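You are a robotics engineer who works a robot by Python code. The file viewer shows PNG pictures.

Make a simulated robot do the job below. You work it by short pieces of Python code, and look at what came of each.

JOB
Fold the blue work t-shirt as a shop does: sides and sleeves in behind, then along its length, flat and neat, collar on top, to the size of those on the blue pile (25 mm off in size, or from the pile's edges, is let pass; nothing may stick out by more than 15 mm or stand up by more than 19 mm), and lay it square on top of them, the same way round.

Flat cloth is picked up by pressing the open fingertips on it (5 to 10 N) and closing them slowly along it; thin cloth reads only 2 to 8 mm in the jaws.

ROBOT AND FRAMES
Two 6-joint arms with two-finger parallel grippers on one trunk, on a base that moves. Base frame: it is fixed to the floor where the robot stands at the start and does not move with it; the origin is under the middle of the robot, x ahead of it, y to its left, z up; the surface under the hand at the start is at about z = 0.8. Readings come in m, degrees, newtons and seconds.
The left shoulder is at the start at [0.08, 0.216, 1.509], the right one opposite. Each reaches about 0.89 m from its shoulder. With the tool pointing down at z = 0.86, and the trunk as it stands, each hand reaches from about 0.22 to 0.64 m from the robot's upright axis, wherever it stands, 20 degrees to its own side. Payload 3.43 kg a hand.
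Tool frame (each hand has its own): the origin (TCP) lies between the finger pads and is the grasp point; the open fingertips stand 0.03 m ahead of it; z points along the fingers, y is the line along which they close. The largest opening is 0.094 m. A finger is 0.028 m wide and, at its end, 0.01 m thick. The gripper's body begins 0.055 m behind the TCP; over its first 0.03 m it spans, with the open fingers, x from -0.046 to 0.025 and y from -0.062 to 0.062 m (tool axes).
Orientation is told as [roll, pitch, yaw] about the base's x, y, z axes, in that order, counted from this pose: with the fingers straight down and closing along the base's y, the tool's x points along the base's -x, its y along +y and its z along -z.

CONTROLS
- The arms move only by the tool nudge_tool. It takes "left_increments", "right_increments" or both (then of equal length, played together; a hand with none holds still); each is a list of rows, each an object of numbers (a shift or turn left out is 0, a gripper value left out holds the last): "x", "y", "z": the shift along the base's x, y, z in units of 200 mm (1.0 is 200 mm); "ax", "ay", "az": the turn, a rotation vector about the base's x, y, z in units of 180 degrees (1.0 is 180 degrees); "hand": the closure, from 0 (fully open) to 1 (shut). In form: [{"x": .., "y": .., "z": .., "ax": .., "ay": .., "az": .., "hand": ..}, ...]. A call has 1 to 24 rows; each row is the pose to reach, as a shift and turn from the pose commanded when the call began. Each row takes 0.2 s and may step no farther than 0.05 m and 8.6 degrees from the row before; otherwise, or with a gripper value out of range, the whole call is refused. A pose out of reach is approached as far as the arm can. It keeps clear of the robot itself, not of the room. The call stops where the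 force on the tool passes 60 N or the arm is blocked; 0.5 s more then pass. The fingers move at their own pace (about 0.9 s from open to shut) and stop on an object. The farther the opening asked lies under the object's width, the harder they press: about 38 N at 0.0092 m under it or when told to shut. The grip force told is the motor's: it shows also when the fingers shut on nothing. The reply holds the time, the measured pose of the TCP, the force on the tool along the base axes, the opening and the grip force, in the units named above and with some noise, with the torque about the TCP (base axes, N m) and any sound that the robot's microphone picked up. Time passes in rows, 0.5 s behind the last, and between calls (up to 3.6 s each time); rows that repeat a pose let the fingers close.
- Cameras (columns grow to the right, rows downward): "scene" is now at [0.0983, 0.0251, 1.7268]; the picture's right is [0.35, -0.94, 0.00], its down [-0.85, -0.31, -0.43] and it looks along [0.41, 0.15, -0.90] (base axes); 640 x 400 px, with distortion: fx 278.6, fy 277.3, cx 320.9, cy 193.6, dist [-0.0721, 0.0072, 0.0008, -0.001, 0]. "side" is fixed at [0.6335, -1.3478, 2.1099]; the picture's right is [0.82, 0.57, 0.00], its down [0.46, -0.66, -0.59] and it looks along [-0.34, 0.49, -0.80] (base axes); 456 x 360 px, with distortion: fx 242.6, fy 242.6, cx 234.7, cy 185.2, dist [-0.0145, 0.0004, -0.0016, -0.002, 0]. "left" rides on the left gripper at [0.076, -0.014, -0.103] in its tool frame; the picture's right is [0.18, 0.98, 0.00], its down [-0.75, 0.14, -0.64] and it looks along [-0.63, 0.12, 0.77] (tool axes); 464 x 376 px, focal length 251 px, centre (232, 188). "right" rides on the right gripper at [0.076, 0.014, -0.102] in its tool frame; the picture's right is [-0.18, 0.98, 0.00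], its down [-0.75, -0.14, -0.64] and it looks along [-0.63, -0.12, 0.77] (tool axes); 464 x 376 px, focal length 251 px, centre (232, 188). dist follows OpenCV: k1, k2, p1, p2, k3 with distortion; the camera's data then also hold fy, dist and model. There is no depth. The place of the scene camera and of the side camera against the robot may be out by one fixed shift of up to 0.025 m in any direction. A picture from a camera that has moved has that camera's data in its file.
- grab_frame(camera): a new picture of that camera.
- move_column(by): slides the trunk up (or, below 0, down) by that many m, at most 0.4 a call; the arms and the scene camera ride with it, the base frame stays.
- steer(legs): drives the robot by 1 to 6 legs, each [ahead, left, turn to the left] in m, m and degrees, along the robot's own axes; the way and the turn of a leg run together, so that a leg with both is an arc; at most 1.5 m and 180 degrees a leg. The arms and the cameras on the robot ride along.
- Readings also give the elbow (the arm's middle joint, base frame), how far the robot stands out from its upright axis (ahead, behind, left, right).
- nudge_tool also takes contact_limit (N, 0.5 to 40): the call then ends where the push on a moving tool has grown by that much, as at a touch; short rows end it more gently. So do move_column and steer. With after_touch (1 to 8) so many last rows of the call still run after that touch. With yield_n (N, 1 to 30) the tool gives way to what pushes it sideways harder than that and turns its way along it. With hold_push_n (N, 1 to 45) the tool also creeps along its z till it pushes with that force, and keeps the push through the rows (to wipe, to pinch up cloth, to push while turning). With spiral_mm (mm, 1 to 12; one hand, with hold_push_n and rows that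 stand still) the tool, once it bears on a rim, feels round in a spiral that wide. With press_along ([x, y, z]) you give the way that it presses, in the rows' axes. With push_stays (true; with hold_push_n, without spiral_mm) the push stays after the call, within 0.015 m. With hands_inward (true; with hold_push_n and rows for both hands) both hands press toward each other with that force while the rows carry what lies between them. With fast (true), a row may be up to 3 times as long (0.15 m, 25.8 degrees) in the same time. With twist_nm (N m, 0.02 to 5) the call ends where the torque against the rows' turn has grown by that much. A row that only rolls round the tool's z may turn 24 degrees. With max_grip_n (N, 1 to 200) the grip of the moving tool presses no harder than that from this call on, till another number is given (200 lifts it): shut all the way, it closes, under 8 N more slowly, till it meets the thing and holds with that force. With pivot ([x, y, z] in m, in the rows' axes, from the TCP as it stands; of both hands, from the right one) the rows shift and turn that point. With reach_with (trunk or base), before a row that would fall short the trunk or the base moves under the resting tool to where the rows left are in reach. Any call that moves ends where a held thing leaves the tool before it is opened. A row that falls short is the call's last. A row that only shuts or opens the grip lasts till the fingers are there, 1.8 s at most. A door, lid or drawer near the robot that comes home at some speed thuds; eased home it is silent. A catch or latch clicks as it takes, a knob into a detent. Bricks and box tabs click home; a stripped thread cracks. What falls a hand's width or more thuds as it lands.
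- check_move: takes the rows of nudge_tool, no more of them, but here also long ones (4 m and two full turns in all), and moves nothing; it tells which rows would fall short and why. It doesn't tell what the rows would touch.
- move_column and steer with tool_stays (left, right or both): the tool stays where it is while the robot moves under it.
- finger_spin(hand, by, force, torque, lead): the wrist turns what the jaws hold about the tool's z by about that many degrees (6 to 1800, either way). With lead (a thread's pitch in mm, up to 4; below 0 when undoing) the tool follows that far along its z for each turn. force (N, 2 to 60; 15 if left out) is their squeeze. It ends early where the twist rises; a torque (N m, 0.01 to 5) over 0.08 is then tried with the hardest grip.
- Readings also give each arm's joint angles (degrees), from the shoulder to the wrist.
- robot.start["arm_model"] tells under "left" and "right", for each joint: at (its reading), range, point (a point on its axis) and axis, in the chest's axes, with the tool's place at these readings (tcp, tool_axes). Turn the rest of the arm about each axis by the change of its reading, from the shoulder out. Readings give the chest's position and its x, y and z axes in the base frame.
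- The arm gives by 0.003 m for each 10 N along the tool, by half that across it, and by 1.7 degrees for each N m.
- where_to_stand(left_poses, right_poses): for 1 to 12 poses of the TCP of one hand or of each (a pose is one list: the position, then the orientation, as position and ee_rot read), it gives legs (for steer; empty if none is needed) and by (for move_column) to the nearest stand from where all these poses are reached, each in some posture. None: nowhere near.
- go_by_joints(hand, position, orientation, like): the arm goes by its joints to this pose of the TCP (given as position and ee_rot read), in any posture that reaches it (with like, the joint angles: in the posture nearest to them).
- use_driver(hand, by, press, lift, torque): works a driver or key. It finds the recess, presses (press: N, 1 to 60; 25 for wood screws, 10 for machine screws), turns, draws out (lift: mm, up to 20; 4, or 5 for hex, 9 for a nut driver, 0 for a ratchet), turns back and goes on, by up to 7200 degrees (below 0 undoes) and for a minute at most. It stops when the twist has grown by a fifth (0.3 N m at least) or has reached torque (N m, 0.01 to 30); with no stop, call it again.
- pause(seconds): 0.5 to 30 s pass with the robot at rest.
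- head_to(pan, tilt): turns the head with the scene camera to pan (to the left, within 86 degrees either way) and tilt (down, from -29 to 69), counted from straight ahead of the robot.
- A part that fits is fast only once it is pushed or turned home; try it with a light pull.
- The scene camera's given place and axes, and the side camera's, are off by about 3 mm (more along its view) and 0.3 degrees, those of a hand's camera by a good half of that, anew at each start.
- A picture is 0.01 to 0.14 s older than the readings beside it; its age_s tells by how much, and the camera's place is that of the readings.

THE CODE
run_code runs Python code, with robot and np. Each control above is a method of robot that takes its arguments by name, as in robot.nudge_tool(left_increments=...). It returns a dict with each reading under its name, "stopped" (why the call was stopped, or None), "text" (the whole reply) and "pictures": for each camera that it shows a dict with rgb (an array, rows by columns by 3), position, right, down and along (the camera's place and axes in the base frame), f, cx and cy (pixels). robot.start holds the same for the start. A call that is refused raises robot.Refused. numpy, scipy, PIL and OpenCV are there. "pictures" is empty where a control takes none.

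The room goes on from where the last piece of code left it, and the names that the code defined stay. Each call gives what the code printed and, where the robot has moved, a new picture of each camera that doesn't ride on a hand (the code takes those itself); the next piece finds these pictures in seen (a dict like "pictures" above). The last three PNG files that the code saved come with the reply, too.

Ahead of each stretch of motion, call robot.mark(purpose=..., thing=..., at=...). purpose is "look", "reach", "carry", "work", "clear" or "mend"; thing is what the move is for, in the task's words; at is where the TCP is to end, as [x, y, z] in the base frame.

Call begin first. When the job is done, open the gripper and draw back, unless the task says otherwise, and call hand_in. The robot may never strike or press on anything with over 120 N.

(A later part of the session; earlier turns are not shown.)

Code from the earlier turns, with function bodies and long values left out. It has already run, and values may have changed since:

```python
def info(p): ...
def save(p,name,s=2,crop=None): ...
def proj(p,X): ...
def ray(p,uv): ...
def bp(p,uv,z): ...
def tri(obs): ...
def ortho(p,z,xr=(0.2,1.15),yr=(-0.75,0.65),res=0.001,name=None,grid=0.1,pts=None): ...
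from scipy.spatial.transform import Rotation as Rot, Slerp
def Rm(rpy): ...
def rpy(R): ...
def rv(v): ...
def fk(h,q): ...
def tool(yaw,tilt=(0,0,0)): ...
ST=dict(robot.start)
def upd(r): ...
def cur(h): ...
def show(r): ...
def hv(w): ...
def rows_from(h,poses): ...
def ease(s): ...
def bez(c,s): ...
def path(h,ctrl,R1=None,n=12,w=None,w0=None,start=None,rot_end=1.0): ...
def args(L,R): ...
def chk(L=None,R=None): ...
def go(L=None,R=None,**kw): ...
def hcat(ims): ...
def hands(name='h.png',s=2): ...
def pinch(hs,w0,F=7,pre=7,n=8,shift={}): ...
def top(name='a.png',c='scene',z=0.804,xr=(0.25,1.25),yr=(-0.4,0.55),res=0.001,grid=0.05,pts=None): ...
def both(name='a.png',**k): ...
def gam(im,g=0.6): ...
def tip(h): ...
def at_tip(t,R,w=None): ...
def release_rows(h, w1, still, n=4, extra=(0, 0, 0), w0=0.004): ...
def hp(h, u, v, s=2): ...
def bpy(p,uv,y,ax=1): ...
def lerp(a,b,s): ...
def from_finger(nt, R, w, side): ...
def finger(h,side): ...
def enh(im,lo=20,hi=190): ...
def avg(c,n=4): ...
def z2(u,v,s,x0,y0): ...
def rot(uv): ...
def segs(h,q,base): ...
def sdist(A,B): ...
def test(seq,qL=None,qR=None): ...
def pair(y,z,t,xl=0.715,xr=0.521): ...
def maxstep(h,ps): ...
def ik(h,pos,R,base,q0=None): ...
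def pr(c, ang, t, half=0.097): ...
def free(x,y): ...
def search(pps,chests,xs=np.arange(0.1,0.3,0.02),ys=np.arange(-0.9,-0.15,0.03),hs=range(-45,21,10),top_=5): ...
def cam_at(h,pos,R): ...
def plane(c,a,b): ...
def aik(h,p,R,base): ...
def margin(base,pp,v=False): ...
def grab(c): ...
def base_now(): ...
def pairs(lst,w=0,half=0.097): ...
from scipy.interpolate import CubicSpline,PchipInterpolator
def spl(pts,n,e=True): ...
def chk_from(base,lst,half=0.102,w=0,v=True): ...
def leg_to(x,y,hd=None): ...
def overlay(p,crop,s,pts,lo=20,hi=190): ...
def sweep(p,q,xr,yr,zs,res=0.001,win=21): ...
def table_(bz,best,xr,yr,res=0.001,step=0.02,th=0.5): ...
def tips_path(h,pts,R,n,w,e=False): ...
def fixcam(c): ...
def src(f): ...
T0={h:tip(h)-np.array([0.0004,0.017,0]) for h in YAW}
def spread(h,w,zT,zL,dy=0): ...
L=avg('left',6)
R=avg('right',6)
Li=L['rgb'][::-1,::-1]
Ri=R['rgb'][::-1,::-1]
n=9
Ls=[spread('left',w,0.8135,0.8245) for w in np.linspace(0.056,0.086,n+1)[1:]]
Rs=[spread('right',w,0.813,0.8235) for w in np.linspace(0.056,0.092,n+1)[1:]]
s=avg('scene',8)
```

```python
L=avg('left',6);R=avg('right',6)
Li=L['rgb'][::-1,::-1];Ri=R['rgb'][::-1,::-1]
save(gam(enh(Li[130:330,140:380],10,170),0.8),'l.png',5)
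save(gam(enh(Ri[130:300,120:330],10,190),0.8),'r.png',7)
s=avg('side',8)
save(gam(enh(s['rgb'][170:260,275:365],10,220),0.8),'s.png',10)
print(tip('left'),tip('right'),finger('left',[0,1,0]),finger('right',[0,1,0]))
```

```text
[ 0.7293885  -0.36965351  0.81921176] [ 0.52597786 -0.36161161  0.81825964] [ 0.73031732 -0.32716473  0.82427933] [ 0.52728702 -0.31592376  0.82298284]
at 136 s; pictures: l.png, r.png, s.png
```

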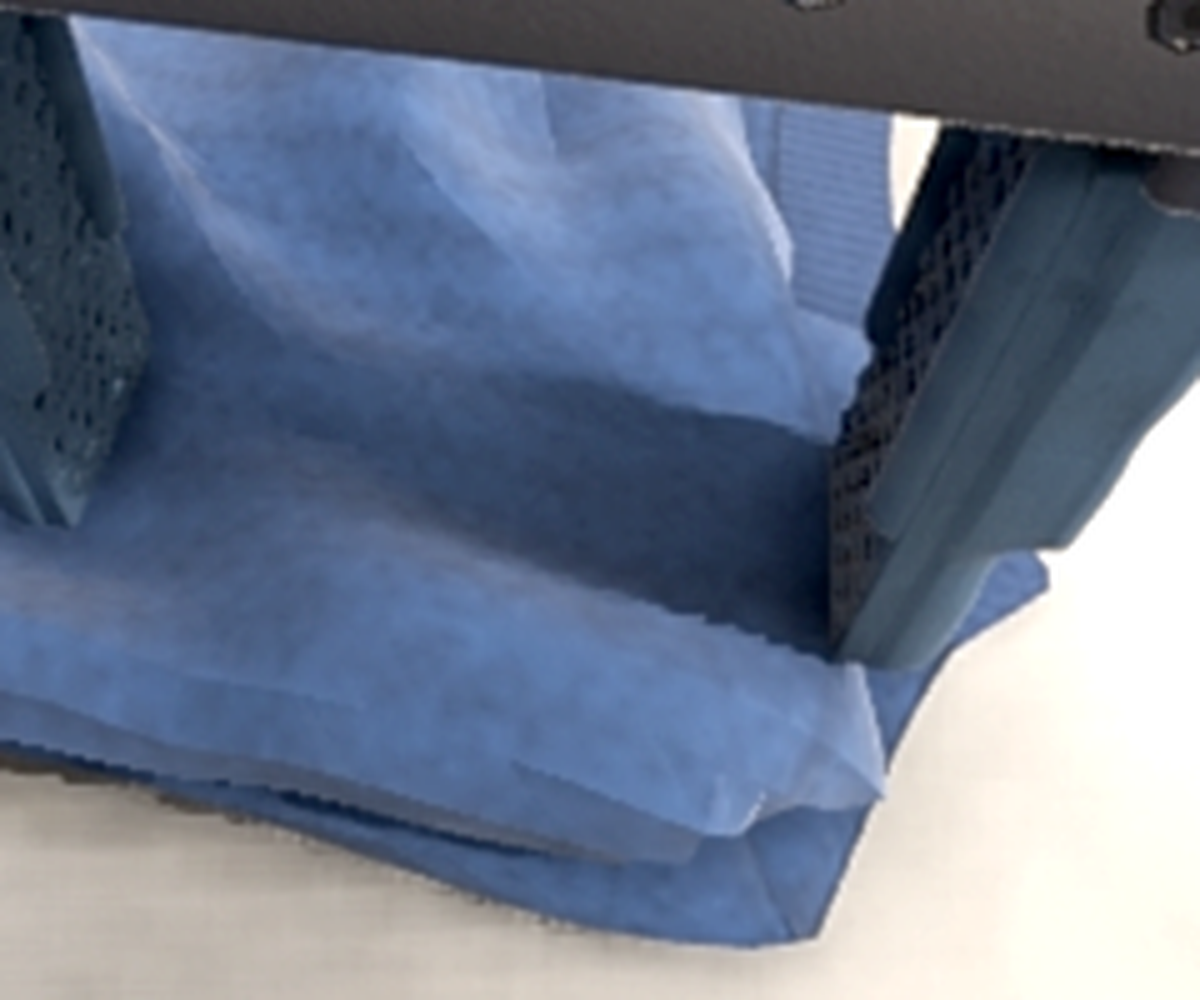

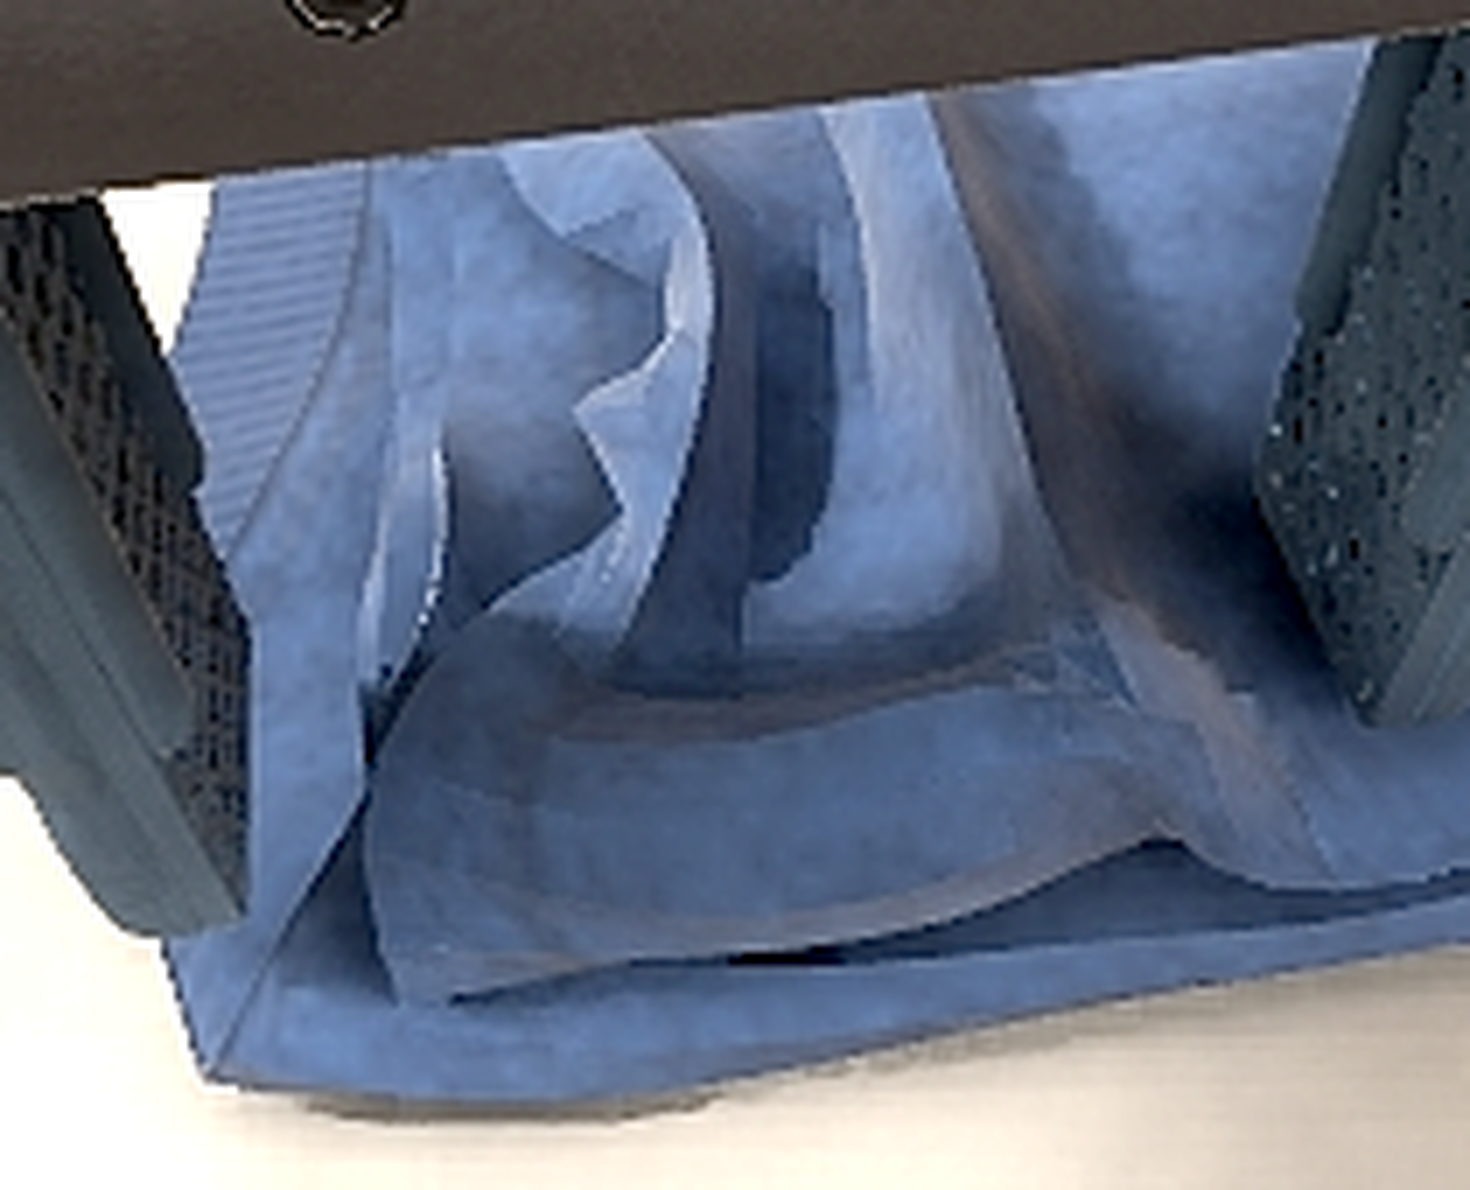

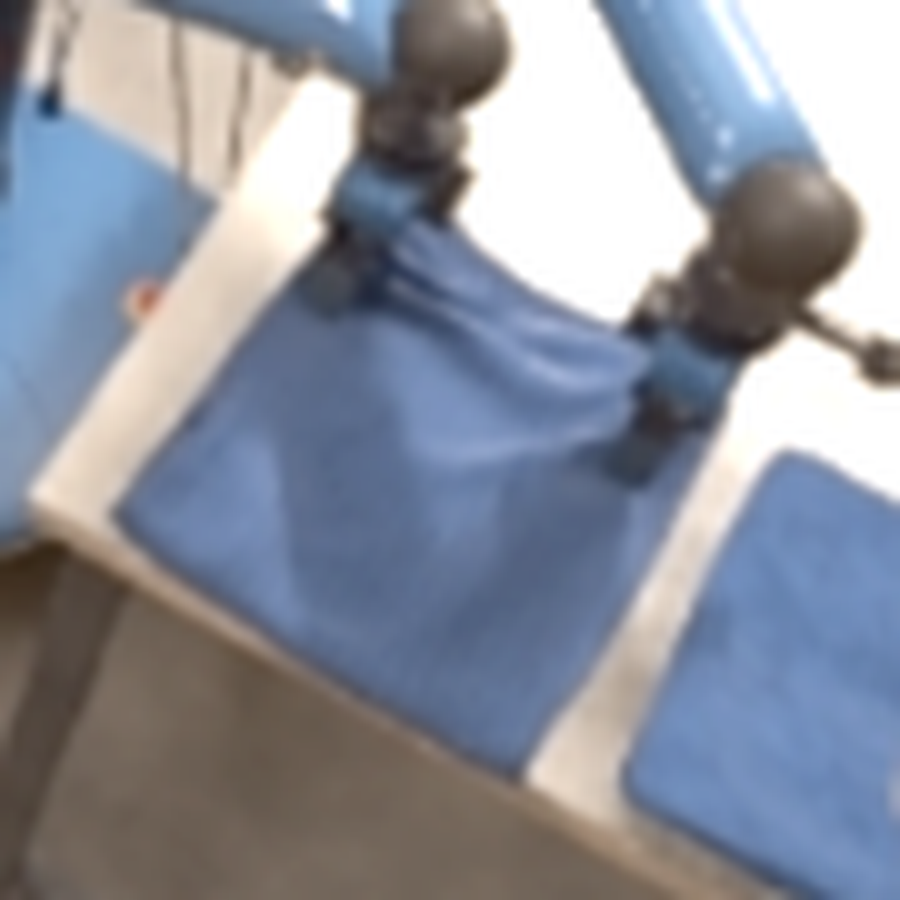

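```python
def rr(u,v,s,x0,y0):
    a,b=z2(u,v,s,x0,y0);return (463-a,375-b)
for nm,uv,z in [('ridge far',(930,100),0.84),('ridge mid',(1000,350),0.838),('ridge near',(1080,570),0.834),('hem stand',(705,250),0.845),('hem stand2',(690,480),0.84),('hem tip',(575,405),0.835),('hem far',(500,160),0.83),('corner',(400,1000),0.818),('hem near',(380,780),0.825),('flap hem',(440,500),0.828),('shoulder',(205,1080),0.804)]:
    print(nm,[np.round(bp(R,rr(*uv,7,120,130),zz),3) for zz in (z-0.008,z,z+0.008)])
for nm,uv,z in [('hem corner',(885,797),0.822),('hem',(800,350),0.828),('hem',(750,150),0.828),('shoulder',(815,940),0.804)]:
    print(nm,[np.round(bp(L,rr(*uv,5,140,130),zz),3) for zz in (z-0.008,z,z+0.008)])
im1=ortho(fixcam('side'),0.83,(0.44,0.84),(-0.68,-0.24),0.0005,grid=0.05)
im2=ortho(fixcam('scene'),0.83,(0.44,0.84),(-0.68,-0.24),0.0005,grid=0.05)
save(hcat([im1,gam(enh(im2,10,200),0.9)]),'a.png',1)
```

```text
ridge far [array([ 0.58 , -0.389,  0.832]), array([ 0.571, -0.387,  0.84 ]), array([ 0.563, -0.385,  0.848])]
ridge mid [array([ 0.548, -0.387,  0.83 ]), array([ 0.542, -0.385,  0.838]), array([ 0.535, -0.383,  0.846])]
ridge near [array([ 0.526, -0.387,  0.826]), array([ 0.521, -0.386,  0.834]), array([ 0.516, -0.384,  0.842])]
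hem stand [array([ 0.562, -0.363,  0.837]), array([ 0.554, -0.363,  0.845]), array([ 0.546, -0.363,  0.853])]
hem stand2 [array([ 0.54 , -0.357,  0.832]), array([ 0.534, -0.357,  0.84 ]), array([ 0.528, -0.357,  0.848])]
hem tip [array([ 0.556, -0.348,  0.827]), array([ 0.549, -0.349,  0.835]), array([ 0.542, -0.35 ,  0.843])]
hem far [array([ 0.596, -0.345,  0.822]), array([ 0.587, -0.346,  0.83 ]), array([ 0.578, -0.346,  0.838])]
corner [array([ 0.511, -0.324,  0.81 ]), array([ 0.507, -0.326,  0.818]), array([ 0.504, -0.328,  0.826])]
hem near [array([ 0.528, -0.325,  0.817]), array([ 0.523, -0.327,  0.825]), array([ 0.518, -0.329,  0.833])]
flap hem [array([ 0.554, -0.334,  0.82 ]), array([ 0.547, -0.335,  0.828]), array([ 0.541, -0.337,  0.836])]
shoulder [array([ 0.514, -0.302,  0.796]), array([ 0.511, -0.305,  0.804]), array([ 0.507, -0.308,  0.812])]
hem corner [array([ 0.753, -0.316,  0.814]), array([ 0.756, -0.32 ,  0.822]), array([ 0.759, -0.323,  0.83 ])]
hem [array([ 0.697, -0.328,  0.82 ]), array([ 0.704, -0.33 ,  0.828]), array([ 0.71 , -0.333,  0.836])]
hem [array([ 0.66 , -0.335,  0.82 ]), array([ 0.669, -0.338,  0.828]), array([ 0.678, -0.34 ,  0.836])]
shoulder [array([ 0.765, -0.318,  0.796]), array([ 0.767, -0.321,  0.804]), array([ 0.769, -0.324,  0.812])]
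at 136 s; pictures: a.png
```

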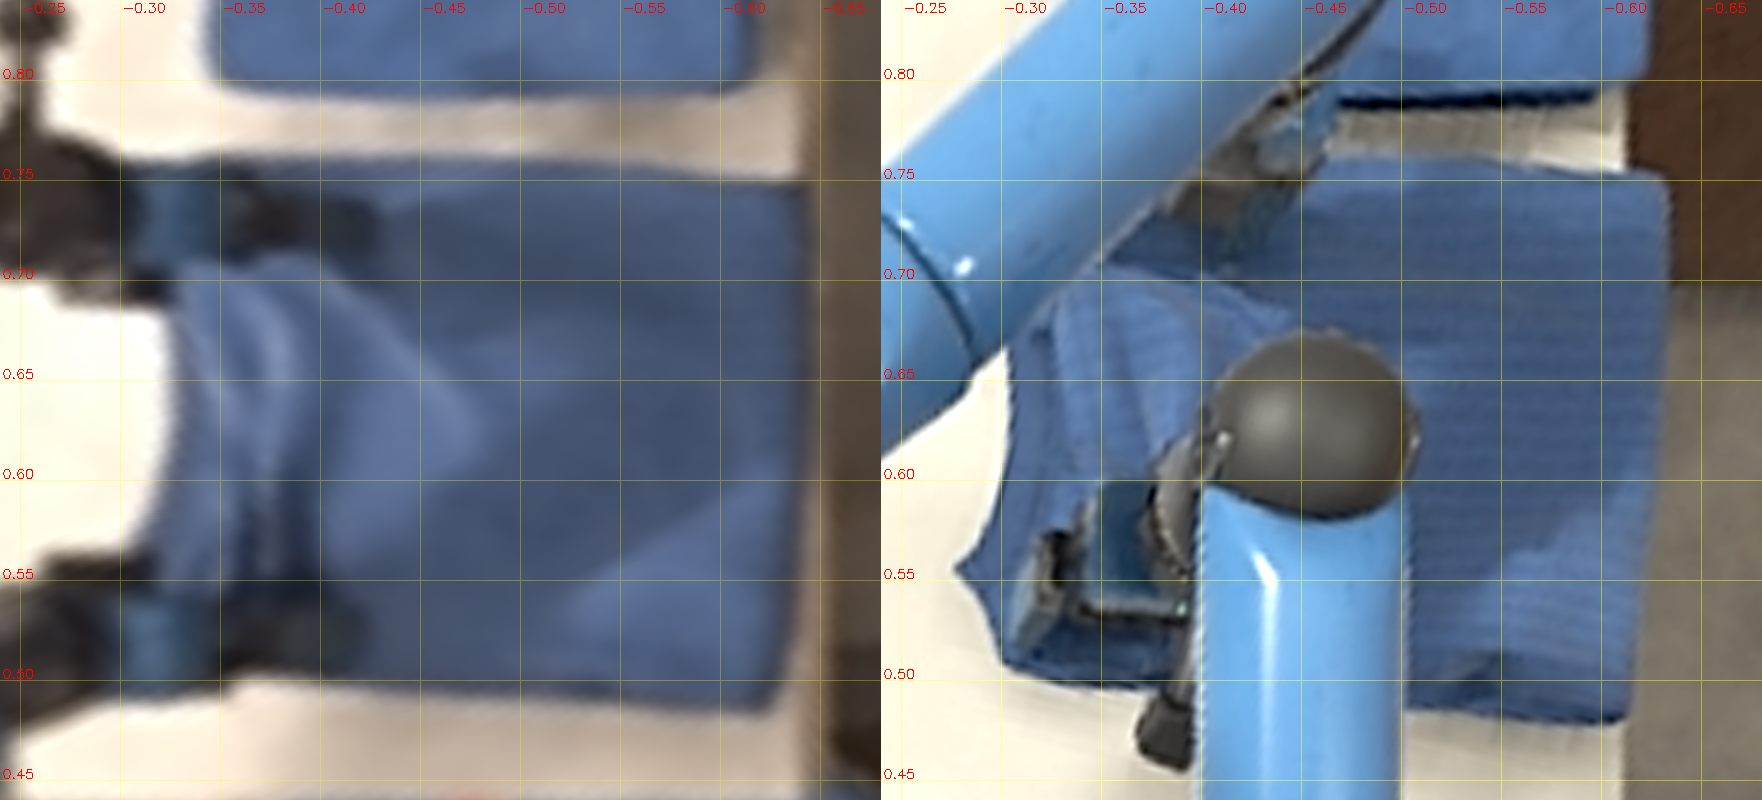

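```python
T0['right']=np.array([0.561,-0.432,0.82])
end=spread('right',0.014,0.8195,0.8265)
R1=end[1];t1=end[0]+0.03*R1[:,2]
pts=np.array([tip('right'),[0.527,-0.365,0.848],[0.540,-0.388,0.862],[0.558,-0.414,0.853],t1])
d=np.r_[0,np.cumsum(np.linalg.norm(np.diff(pts,axis=0),axis=1))];f=PchipInterpolator(d,pts)
sl=Slerp([0,1],Rot.from_matrix([cur('right')[1],R1]))
n=10;ws=[0.092,0.08,0.055,0.03,0.014,0.014,0.014,0.014,0.014,0.014]
Rs=[at_tip(f(d[-1]*(0.5*ease(i/n)+0.5*i/n)),sl(i/n).as_matrix(),ws[i-1]) for i in range(1,n+1)]
for a in Rs: print(np.round(a[0]+0.03*a[1][:,2],3),a[2])
print(maxstep('right',Rs));c=robot.check_move(**args(None,Rs));print(c['text'])
if 'fall short' not in c['text']:
    robot.mark(purpose='mend',thing='hem of the blue t-shirt',at=[float(v) for v in Rs[-1][0]])
    r=go(None,Rs);hands()
```

```text
[ 0.526 -0.362  0.83 ] 0.092
[ 0.527 -0.363  0.842] 0.08
[ 0.528 -0.366  0.851] 0.055
[ 0.533 -0.376  0.859] 0.03
[ 0.54  -0.389  0.862] 0.014
[ 0.549 -0.402  0.86 ] 0.014
[ 0.556 -0.412  0.855] 0.014
[ 0.559 -0.415  0.848] 0.014
[ 0.561 -0.416  0.837] 0.014
[ 0.561 -0.416  0.824] 0.014
(np.float64(0.0163), np.float64(1.11))
every row is in reach
stopped None t 138.3 base [0.2057, -0.1723, -34.3] chest [0.2039, -0.1726, 1.4075]
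left [0.7291, -0.3732, 0.849] [-6.8, 0.3, 178.7] F [-1.7, -1.5, -0.2] w 0.0856 0.1 [-12.5, 22.5, 0.0, 68.0, -5.0, -95.1, -134.7]
right [0.5614, -0.4248, 0.8531] [16.9, 0.0, -1.6] F [-0.2, -1.2, 0.2] w 0.0136 0.0 [-22.2, 10.3, 0.0, 84.9, 16.8, -98.0, -8.7]
["right joints allow a turn about the tool's z of: [180.0, -160.0]"]
at 138 s; pictures: scene, side, h.png
```

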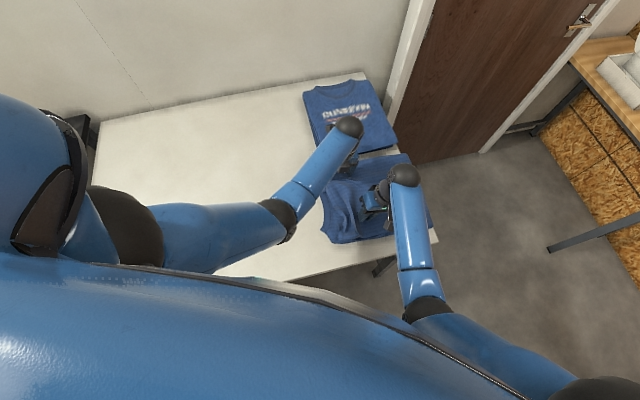

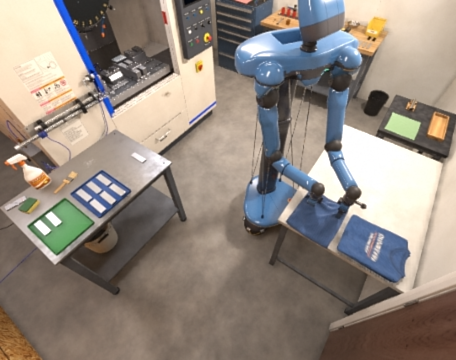

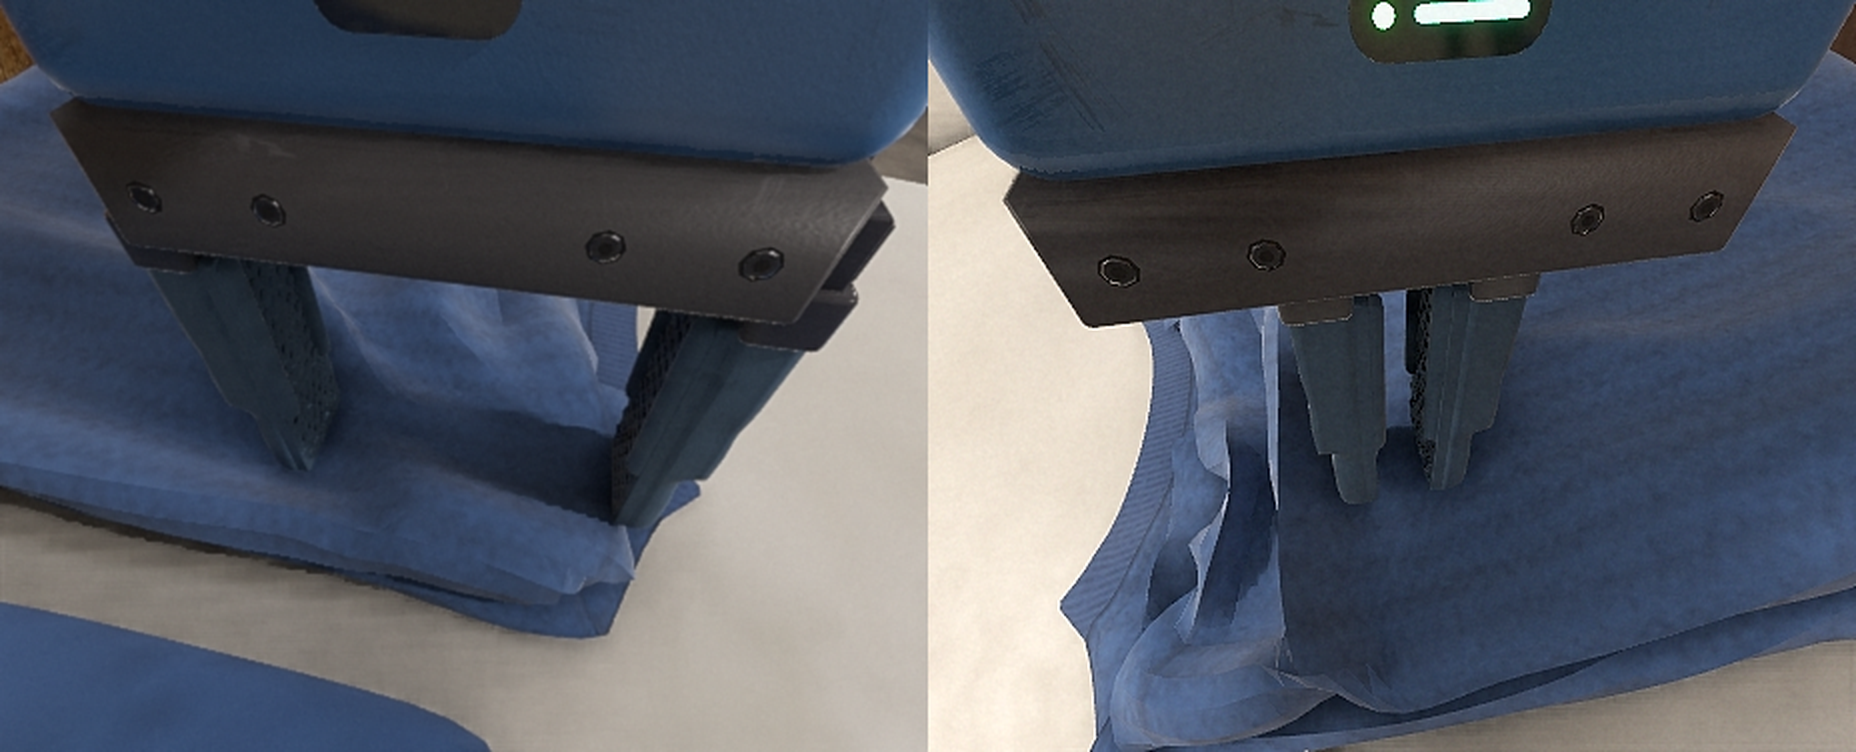

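```python
ws=[0.014,0.018,0.022,0.026]+list(np.linspace(0.026,0.093,17)[1:])
zT=[0.817,0.8145,0.813,0.812]+[0.812]*16
zL=[0.825,0.824,0.823,0.8225]+[0.822]*16
Rs=[spread('right',w,a,b) for w,a,b in zip(ws,zT,zL)]
print(maxstep('right',Rs));c=robot.check_move(**args(None,Rs));print(c['text'])
if 'fall short' not in c['text']:
    robot.mark(purpose='mend',thing='hem of the blue t-shirt',at=[float(v) for v in Rs[-1][0]])
    r=go(None,Rs);hands()
    R=avg('right',6);Ri=R['rgb'][::-1,::-1];save(gam(enh(Ri[130:376,60:360],10,190),0.8),'r.png',4)
    im1=ortho(fixcam('side'),0.83,(0.44,0.84),(-0.68,-0.24),0.0005,grid=0.05)
    im2=ortho(fixcam('scene'),0.83,(0.44,0.84),(-0.68,-0.24),0.0005,grid=0.05)
    save(hcat([im1,gam(enh(im2,10,200),0.9)]),'a.png',1)
```

```text
(np.float64(0.0036), np.float64(2.57))
every row is in reach
stopped None t 142.5 base [0.2057, -0.1723, -34.3] chest [0.2039, -0.1726, 1.4075]
left [0.7291, -0.3732, 0.849] [-6.8, 0.3, 178.7] F [-1.6, -1.3, -0.2] w 0.0856 0.1 [-12.5, 22.5, 0.0, 68.0, -5.0, -95.1, -134.7]
right [0.5626, -0.3792, 0.8479] [5.9, -0.1, -1.6] F [-1.2, -0.3, 0.1] w 0.0931 0.1 [-33.7, 9.1, 0.0, 86.9, 5.9, -95.8, 1.6]
["right joints allow a turn about the tool's z of: [170.0, -170.0]"]
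at 143 s; pictures: scene, side, h.png, r.png, a.png
```

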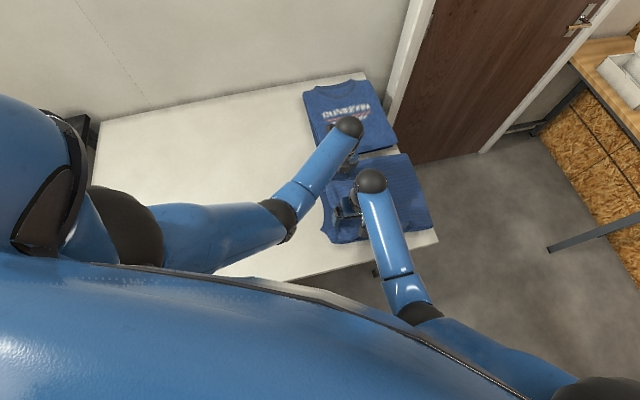

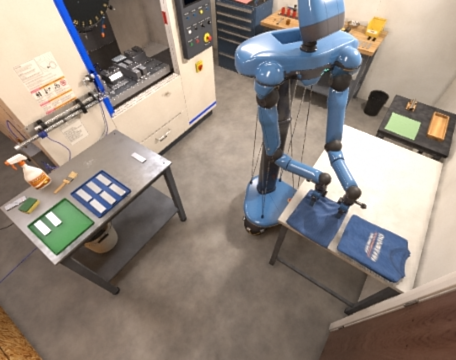

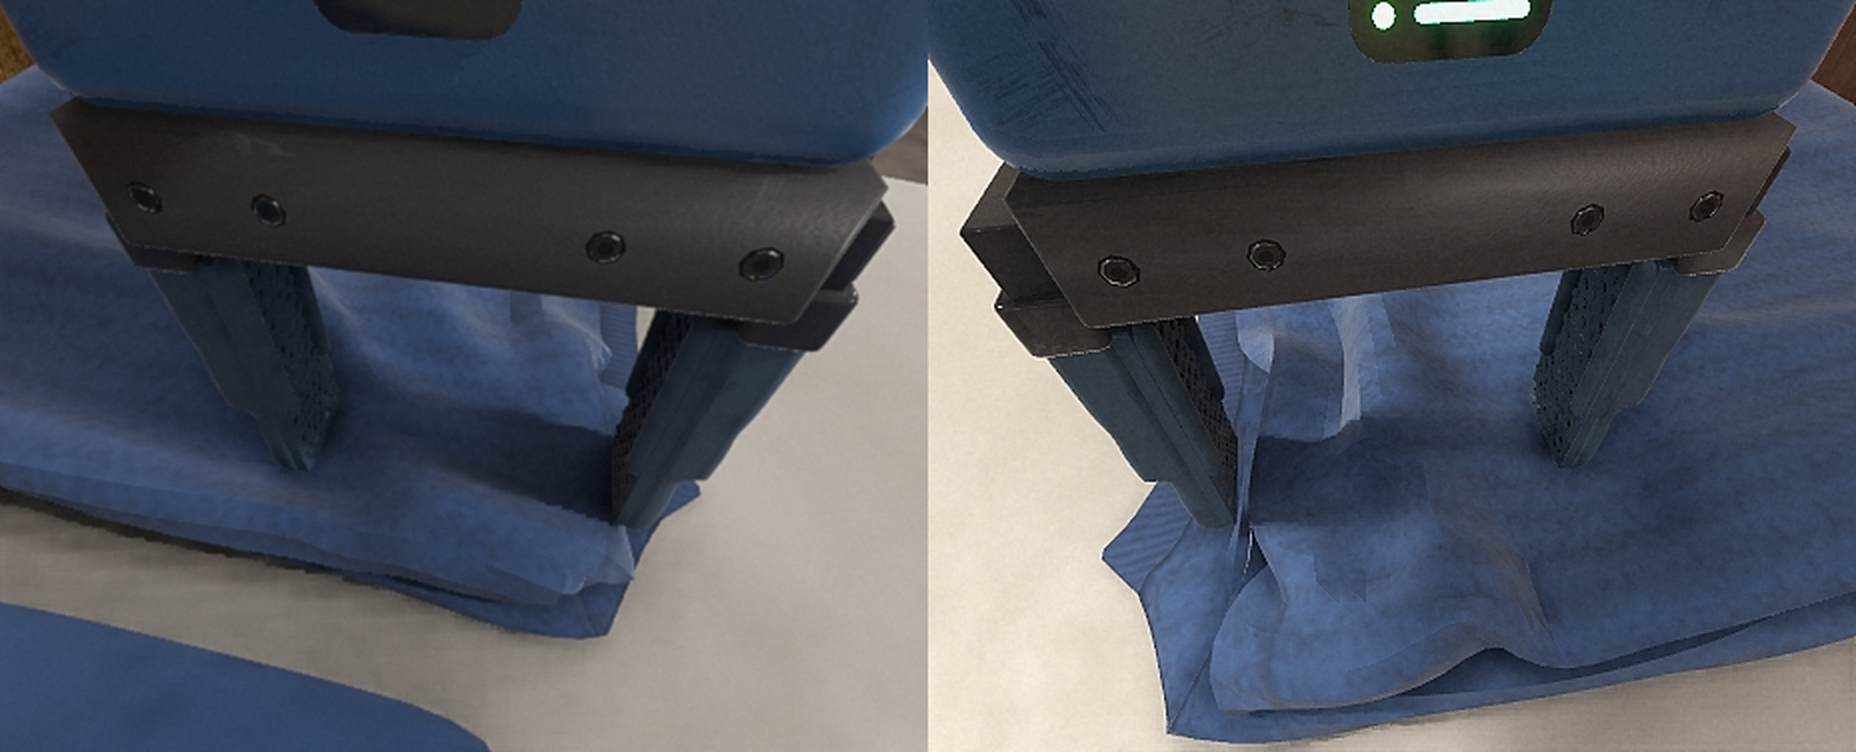

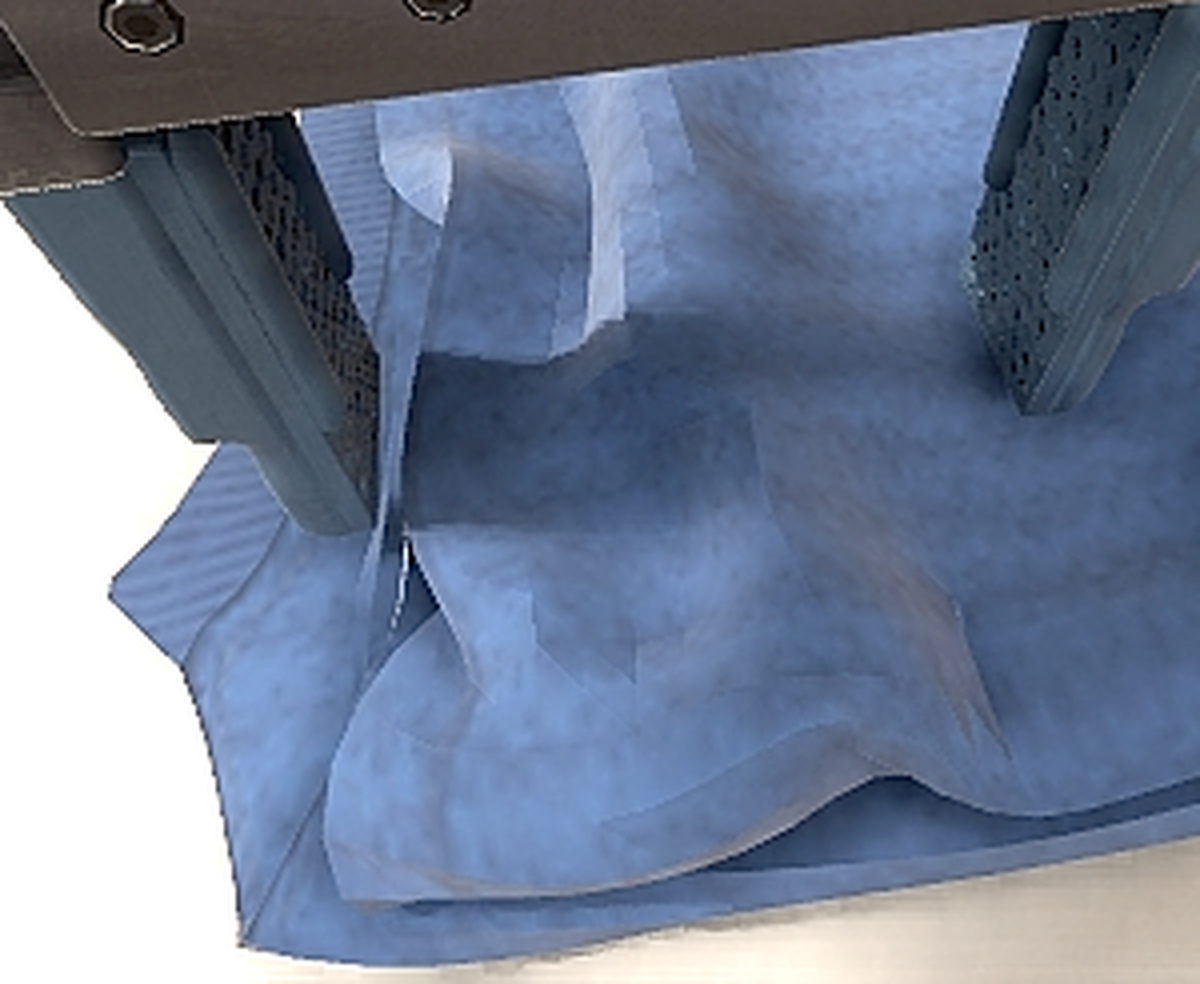

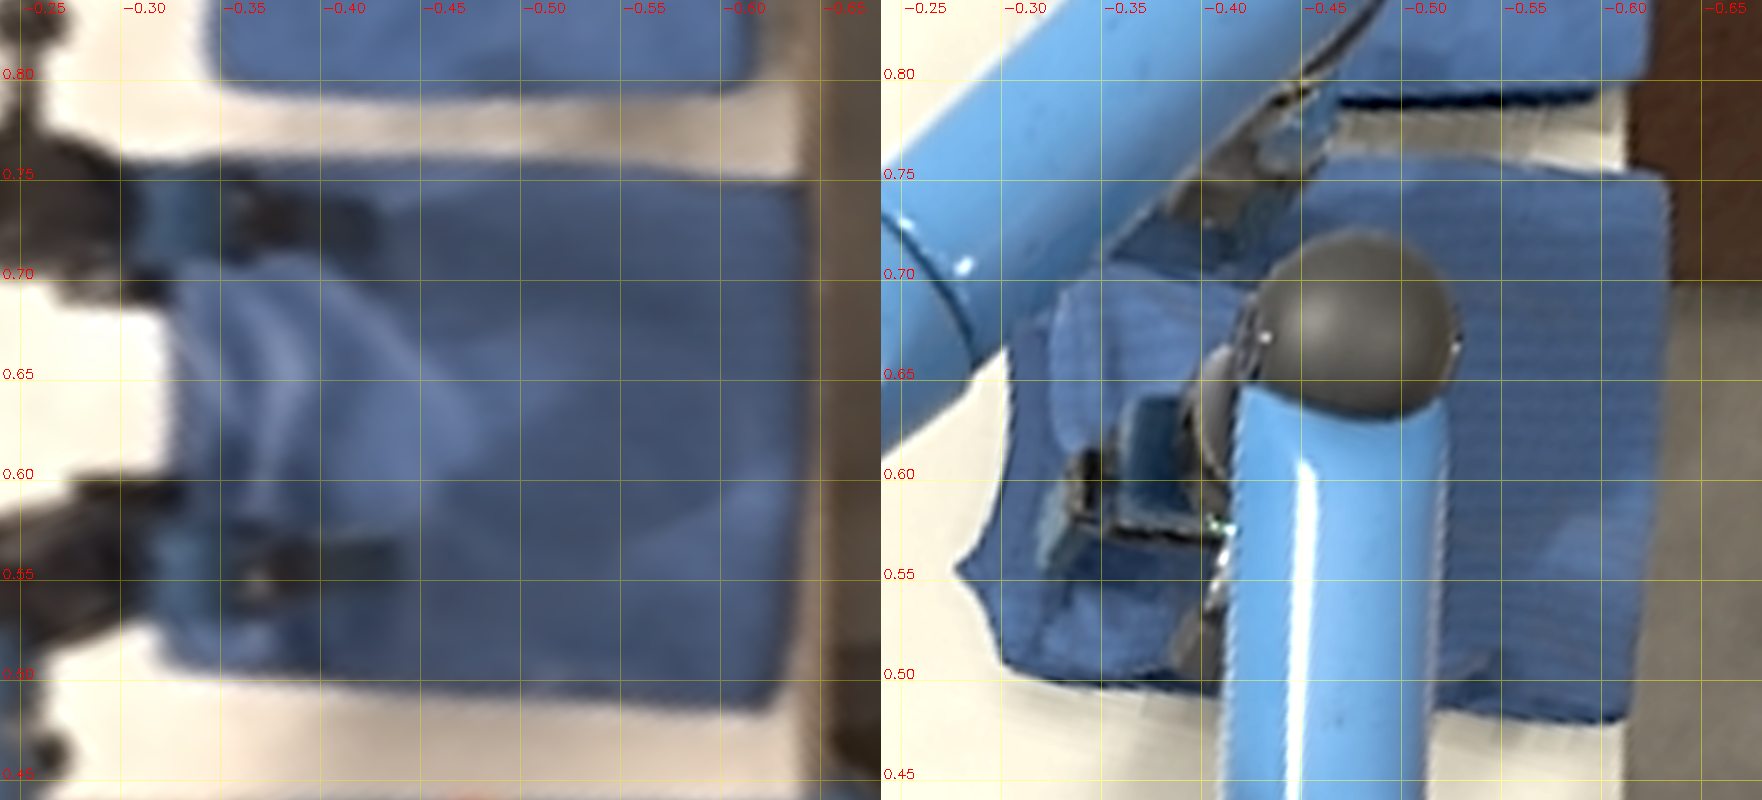

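```python
C0=np.array([0.62,-0.623,0.82]);n=12
def slide(h,s):
    p,Rr=cur(h);Q=rv([0,0,3.8*s])
    return (C0+Q@(p-C0)+np.array([0.004,-0.045,0])*s-np.array([0,0,0.001])*min(1,4*s),Q@Rr,None)
ss=[0.6*ease(i/n)+0.4*i/n for i in range(1,n+1)]
Ls=[slide('left',s) for s in ss];Rs=[slide('right',s) for s in ss]
print(Ls[-1][0]-cur('left')[0],Rs[-1][0]-cur('right')[0],maxstep('left',Ls))
c=chk(Ls,Rs)
if 'fall short' not in c['text']:
    robot.mark(purpose='work',thing='folded blue t-shirt',at=[float(v) for v in Rs[-1][0]])
    r=go(Ls,Rs);hands()
    im1=ortho(fixcam('side'),0.815,(0.44,0.84),(-0.72,-0.28),0.0005,grid=0.05)
    im2=ortho(fixcam('scene'),0.815,(0.44,0.84),(-0.72,-0.28),0.0005,grid=0.05)
    save(hcat([im1,gam(enh(im2,10,200),0.9)]),'a.png',1)
```

```text
[-0.01279508 -0.03831871 -0.001     ] [-0.01203138 -0.04934012 -0.001     ] (np.float64(0.0039), np.float64(0.36))
every row is in reach
stopped None t 145.4 base [0.2057, -0.1723, -34.3] chest [0.2038, -0.1723, 1.4075]
left [0.7163, -0.4115, 0.8481] [-6.8, 0.4, -177.6] F [-0.1, 0.7, -0.1] w 0.0856 0.1 [-16.4, 26.8, 0.0, 61.1, -4.4, -93.0, -126.9]
right [0.5506, -0.4277, 0.8464] [5.7, -0.3, 2.0] F [-0.3, 1.0, 1.4] w 0.0928 0.1 [-26.8, 7.8, 0.0, 88.3, 5.8, -96.7, -8.8]
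["left joints allow a turn about the tool's z of: [40.0, -300.0]", "right joints allow a turn about the tool's z of: [180.0, -160.0]"]
at 145 s; pictures: scene, side, h.png, a.png
```

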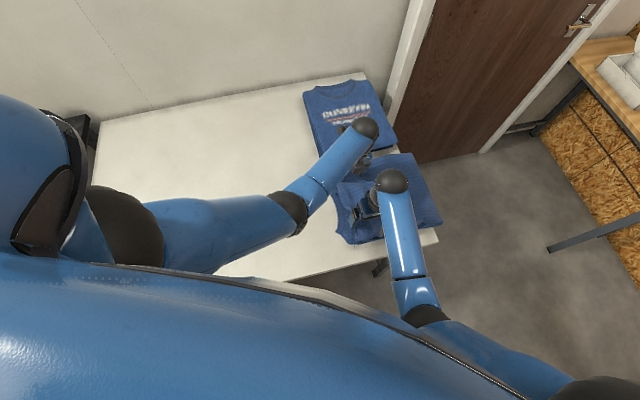

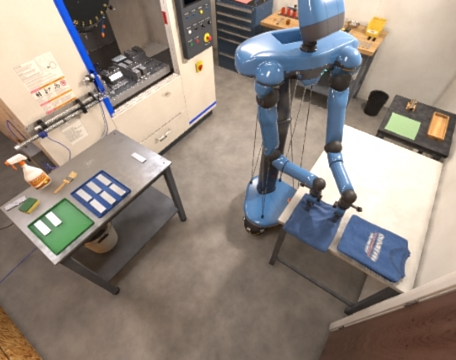

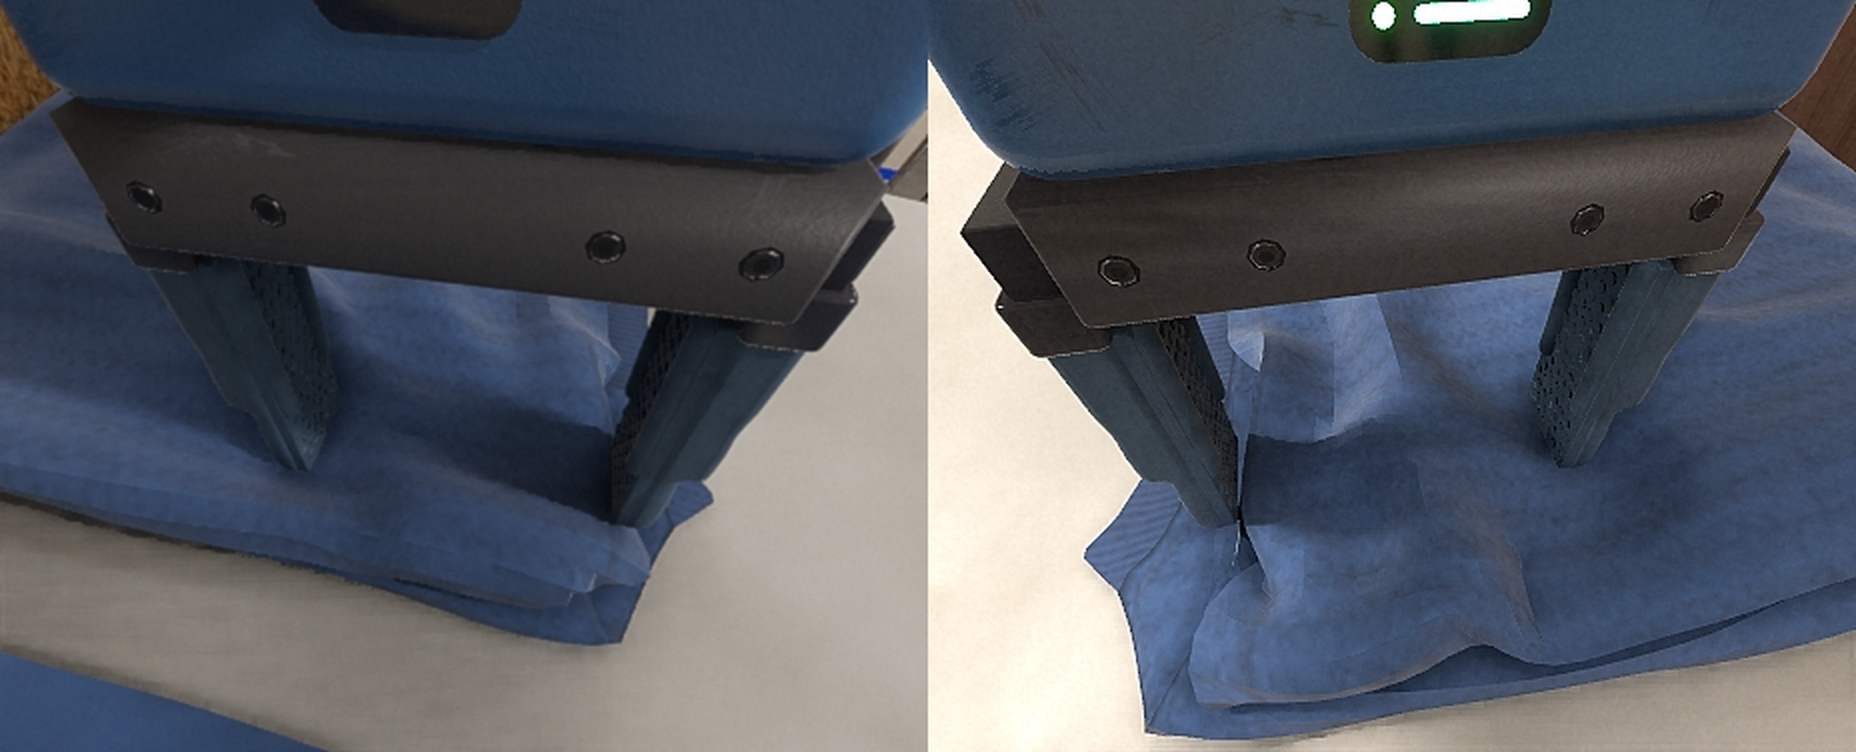

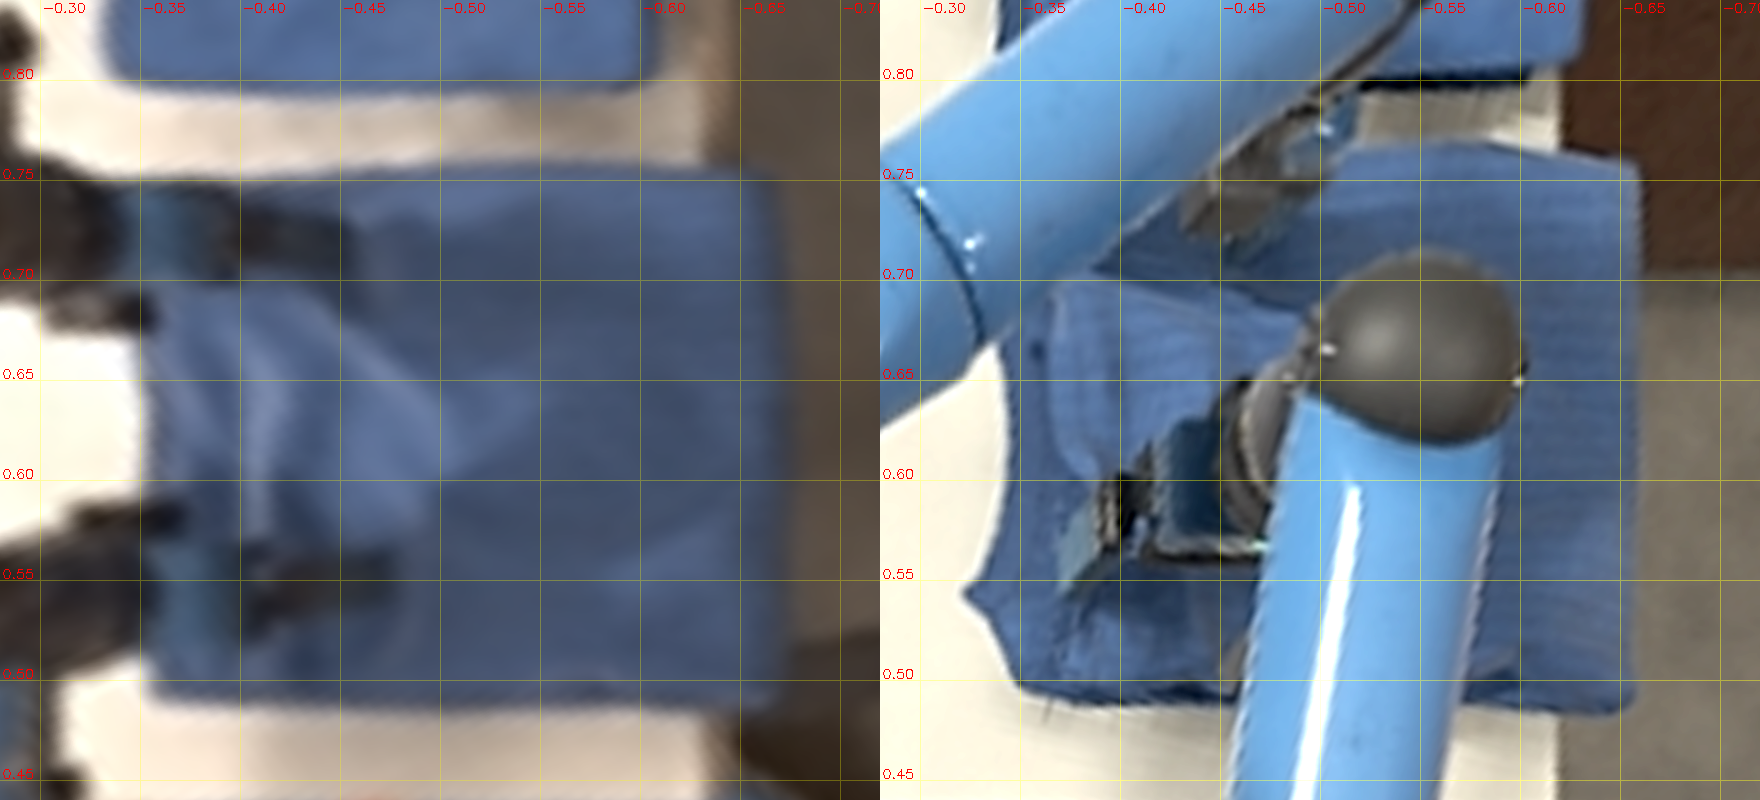

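```python
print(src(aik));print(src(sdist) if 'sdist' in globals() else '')
print(ST['trunk travel left (down, up)'],ST['stands out'])
am=robot.start['arm_model']
for j in am['left']['joints'] if 'joints' in am['left'] else am['left']: print(j if not isinstance(j,str) else (j,am['left'][j]))
import time
t=time.time()
for lean in (50,60,70,80):
    print(lean,end=' ')
    pps=[pr([0.622,-0.632,0.808],0,lean,0.1),pr([0.622,-0.632-0.05*np.sin(np.radians(lean)),0.808+0.05*np.cos(np.radians(lean))],0,lean,0.1)]
    search(pps,[1.2,1.3,1.4],xs=np.arange(0.12,0.29,0.04),ys=np.arange(-1.0,-0.4,0.05),hs=range(-55,21,15))
print(time.time()-t)
```

```text
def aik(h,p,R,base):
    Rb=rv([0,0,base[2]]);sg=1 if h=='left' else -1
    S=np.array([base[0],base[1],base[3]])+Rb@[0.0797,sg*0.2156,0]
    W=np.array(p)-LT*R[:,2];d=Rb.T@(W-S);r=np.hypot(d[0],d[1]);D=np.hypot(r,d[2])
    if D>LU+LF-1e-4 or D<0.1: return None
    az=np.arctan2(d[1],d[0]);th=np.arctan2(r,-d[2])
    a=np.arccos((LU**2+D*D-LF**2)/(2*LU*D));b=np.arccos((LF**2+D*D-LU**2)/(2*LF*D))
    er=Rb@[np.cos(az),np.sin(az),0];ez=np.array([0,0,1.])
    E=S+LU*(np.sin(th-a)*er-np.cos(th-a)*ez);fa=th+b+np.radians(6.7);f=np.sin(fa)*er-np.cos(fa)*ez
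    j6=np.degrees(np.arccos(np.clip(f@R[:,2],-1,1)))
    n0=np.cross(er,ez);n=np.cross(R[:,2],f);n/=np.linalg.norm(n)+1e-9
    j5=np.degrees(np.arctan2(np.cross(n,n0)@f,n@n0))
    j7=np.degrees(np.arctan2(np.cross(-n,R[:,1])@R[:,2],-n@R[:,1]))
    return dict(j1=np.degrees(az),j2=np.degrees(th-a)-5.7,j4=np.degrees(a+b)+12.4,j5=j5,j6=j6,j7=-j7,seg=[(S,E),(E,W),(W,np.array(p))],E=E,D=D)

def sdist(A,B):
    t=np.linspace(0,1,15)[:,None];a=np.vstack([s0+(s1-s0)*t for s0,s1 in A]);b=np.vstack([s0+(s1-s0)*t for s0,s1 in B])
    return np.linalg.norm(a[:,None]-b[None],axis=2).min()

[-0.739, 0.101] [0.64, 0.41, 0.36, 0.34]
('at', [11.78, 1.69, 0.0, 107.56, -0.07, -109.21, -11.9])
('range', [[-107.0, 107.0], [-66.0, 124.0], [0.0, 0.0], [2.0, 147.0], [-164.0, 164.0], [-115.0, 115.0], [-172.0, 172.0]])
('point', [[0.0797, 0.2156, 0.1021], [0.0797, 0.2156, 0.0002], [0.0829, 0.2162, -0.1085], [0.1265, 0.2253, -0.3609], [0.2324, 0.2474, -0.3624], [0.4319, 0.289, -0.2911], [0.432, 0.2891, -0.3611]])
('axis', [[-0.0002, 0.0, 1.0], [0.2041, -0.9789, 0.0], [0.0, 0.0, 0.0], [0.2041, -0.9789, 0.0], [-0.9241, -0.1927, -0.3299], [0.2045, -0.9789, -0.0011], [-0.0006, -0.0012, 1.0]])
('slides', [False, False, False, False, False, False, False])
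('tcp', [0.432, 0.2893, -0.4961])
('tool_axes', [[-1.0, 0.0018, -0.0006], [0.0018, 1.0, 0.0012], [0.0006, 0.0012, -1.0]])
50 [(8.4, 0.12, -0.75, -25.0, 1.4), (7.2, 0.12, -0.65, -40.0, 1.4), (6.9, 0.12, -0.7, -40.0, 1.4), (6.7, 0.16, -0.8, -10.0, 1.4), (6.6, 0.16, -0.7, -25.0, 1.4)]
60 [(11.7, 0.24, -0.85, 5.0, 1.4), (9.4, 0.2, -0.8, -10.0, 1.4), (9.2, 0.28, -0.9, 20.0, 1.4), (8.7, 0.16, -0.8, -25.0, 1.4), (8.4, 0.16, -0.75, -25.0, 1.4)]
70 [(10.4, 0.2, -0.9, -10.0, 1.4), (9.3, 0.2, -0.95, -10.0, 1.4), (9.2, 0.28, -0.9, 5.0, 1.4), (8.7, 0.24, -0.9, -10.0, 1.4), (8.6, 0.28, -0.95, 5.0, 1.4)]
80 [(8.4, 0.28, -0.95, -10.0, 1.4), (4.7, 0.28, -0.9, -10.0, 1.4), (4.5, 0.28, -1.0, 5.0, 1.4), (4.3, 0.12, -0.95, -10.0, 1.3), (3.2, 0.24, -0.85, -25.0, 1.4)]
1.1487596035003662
at 145 s; pictures: none, as the robot has not moved
```

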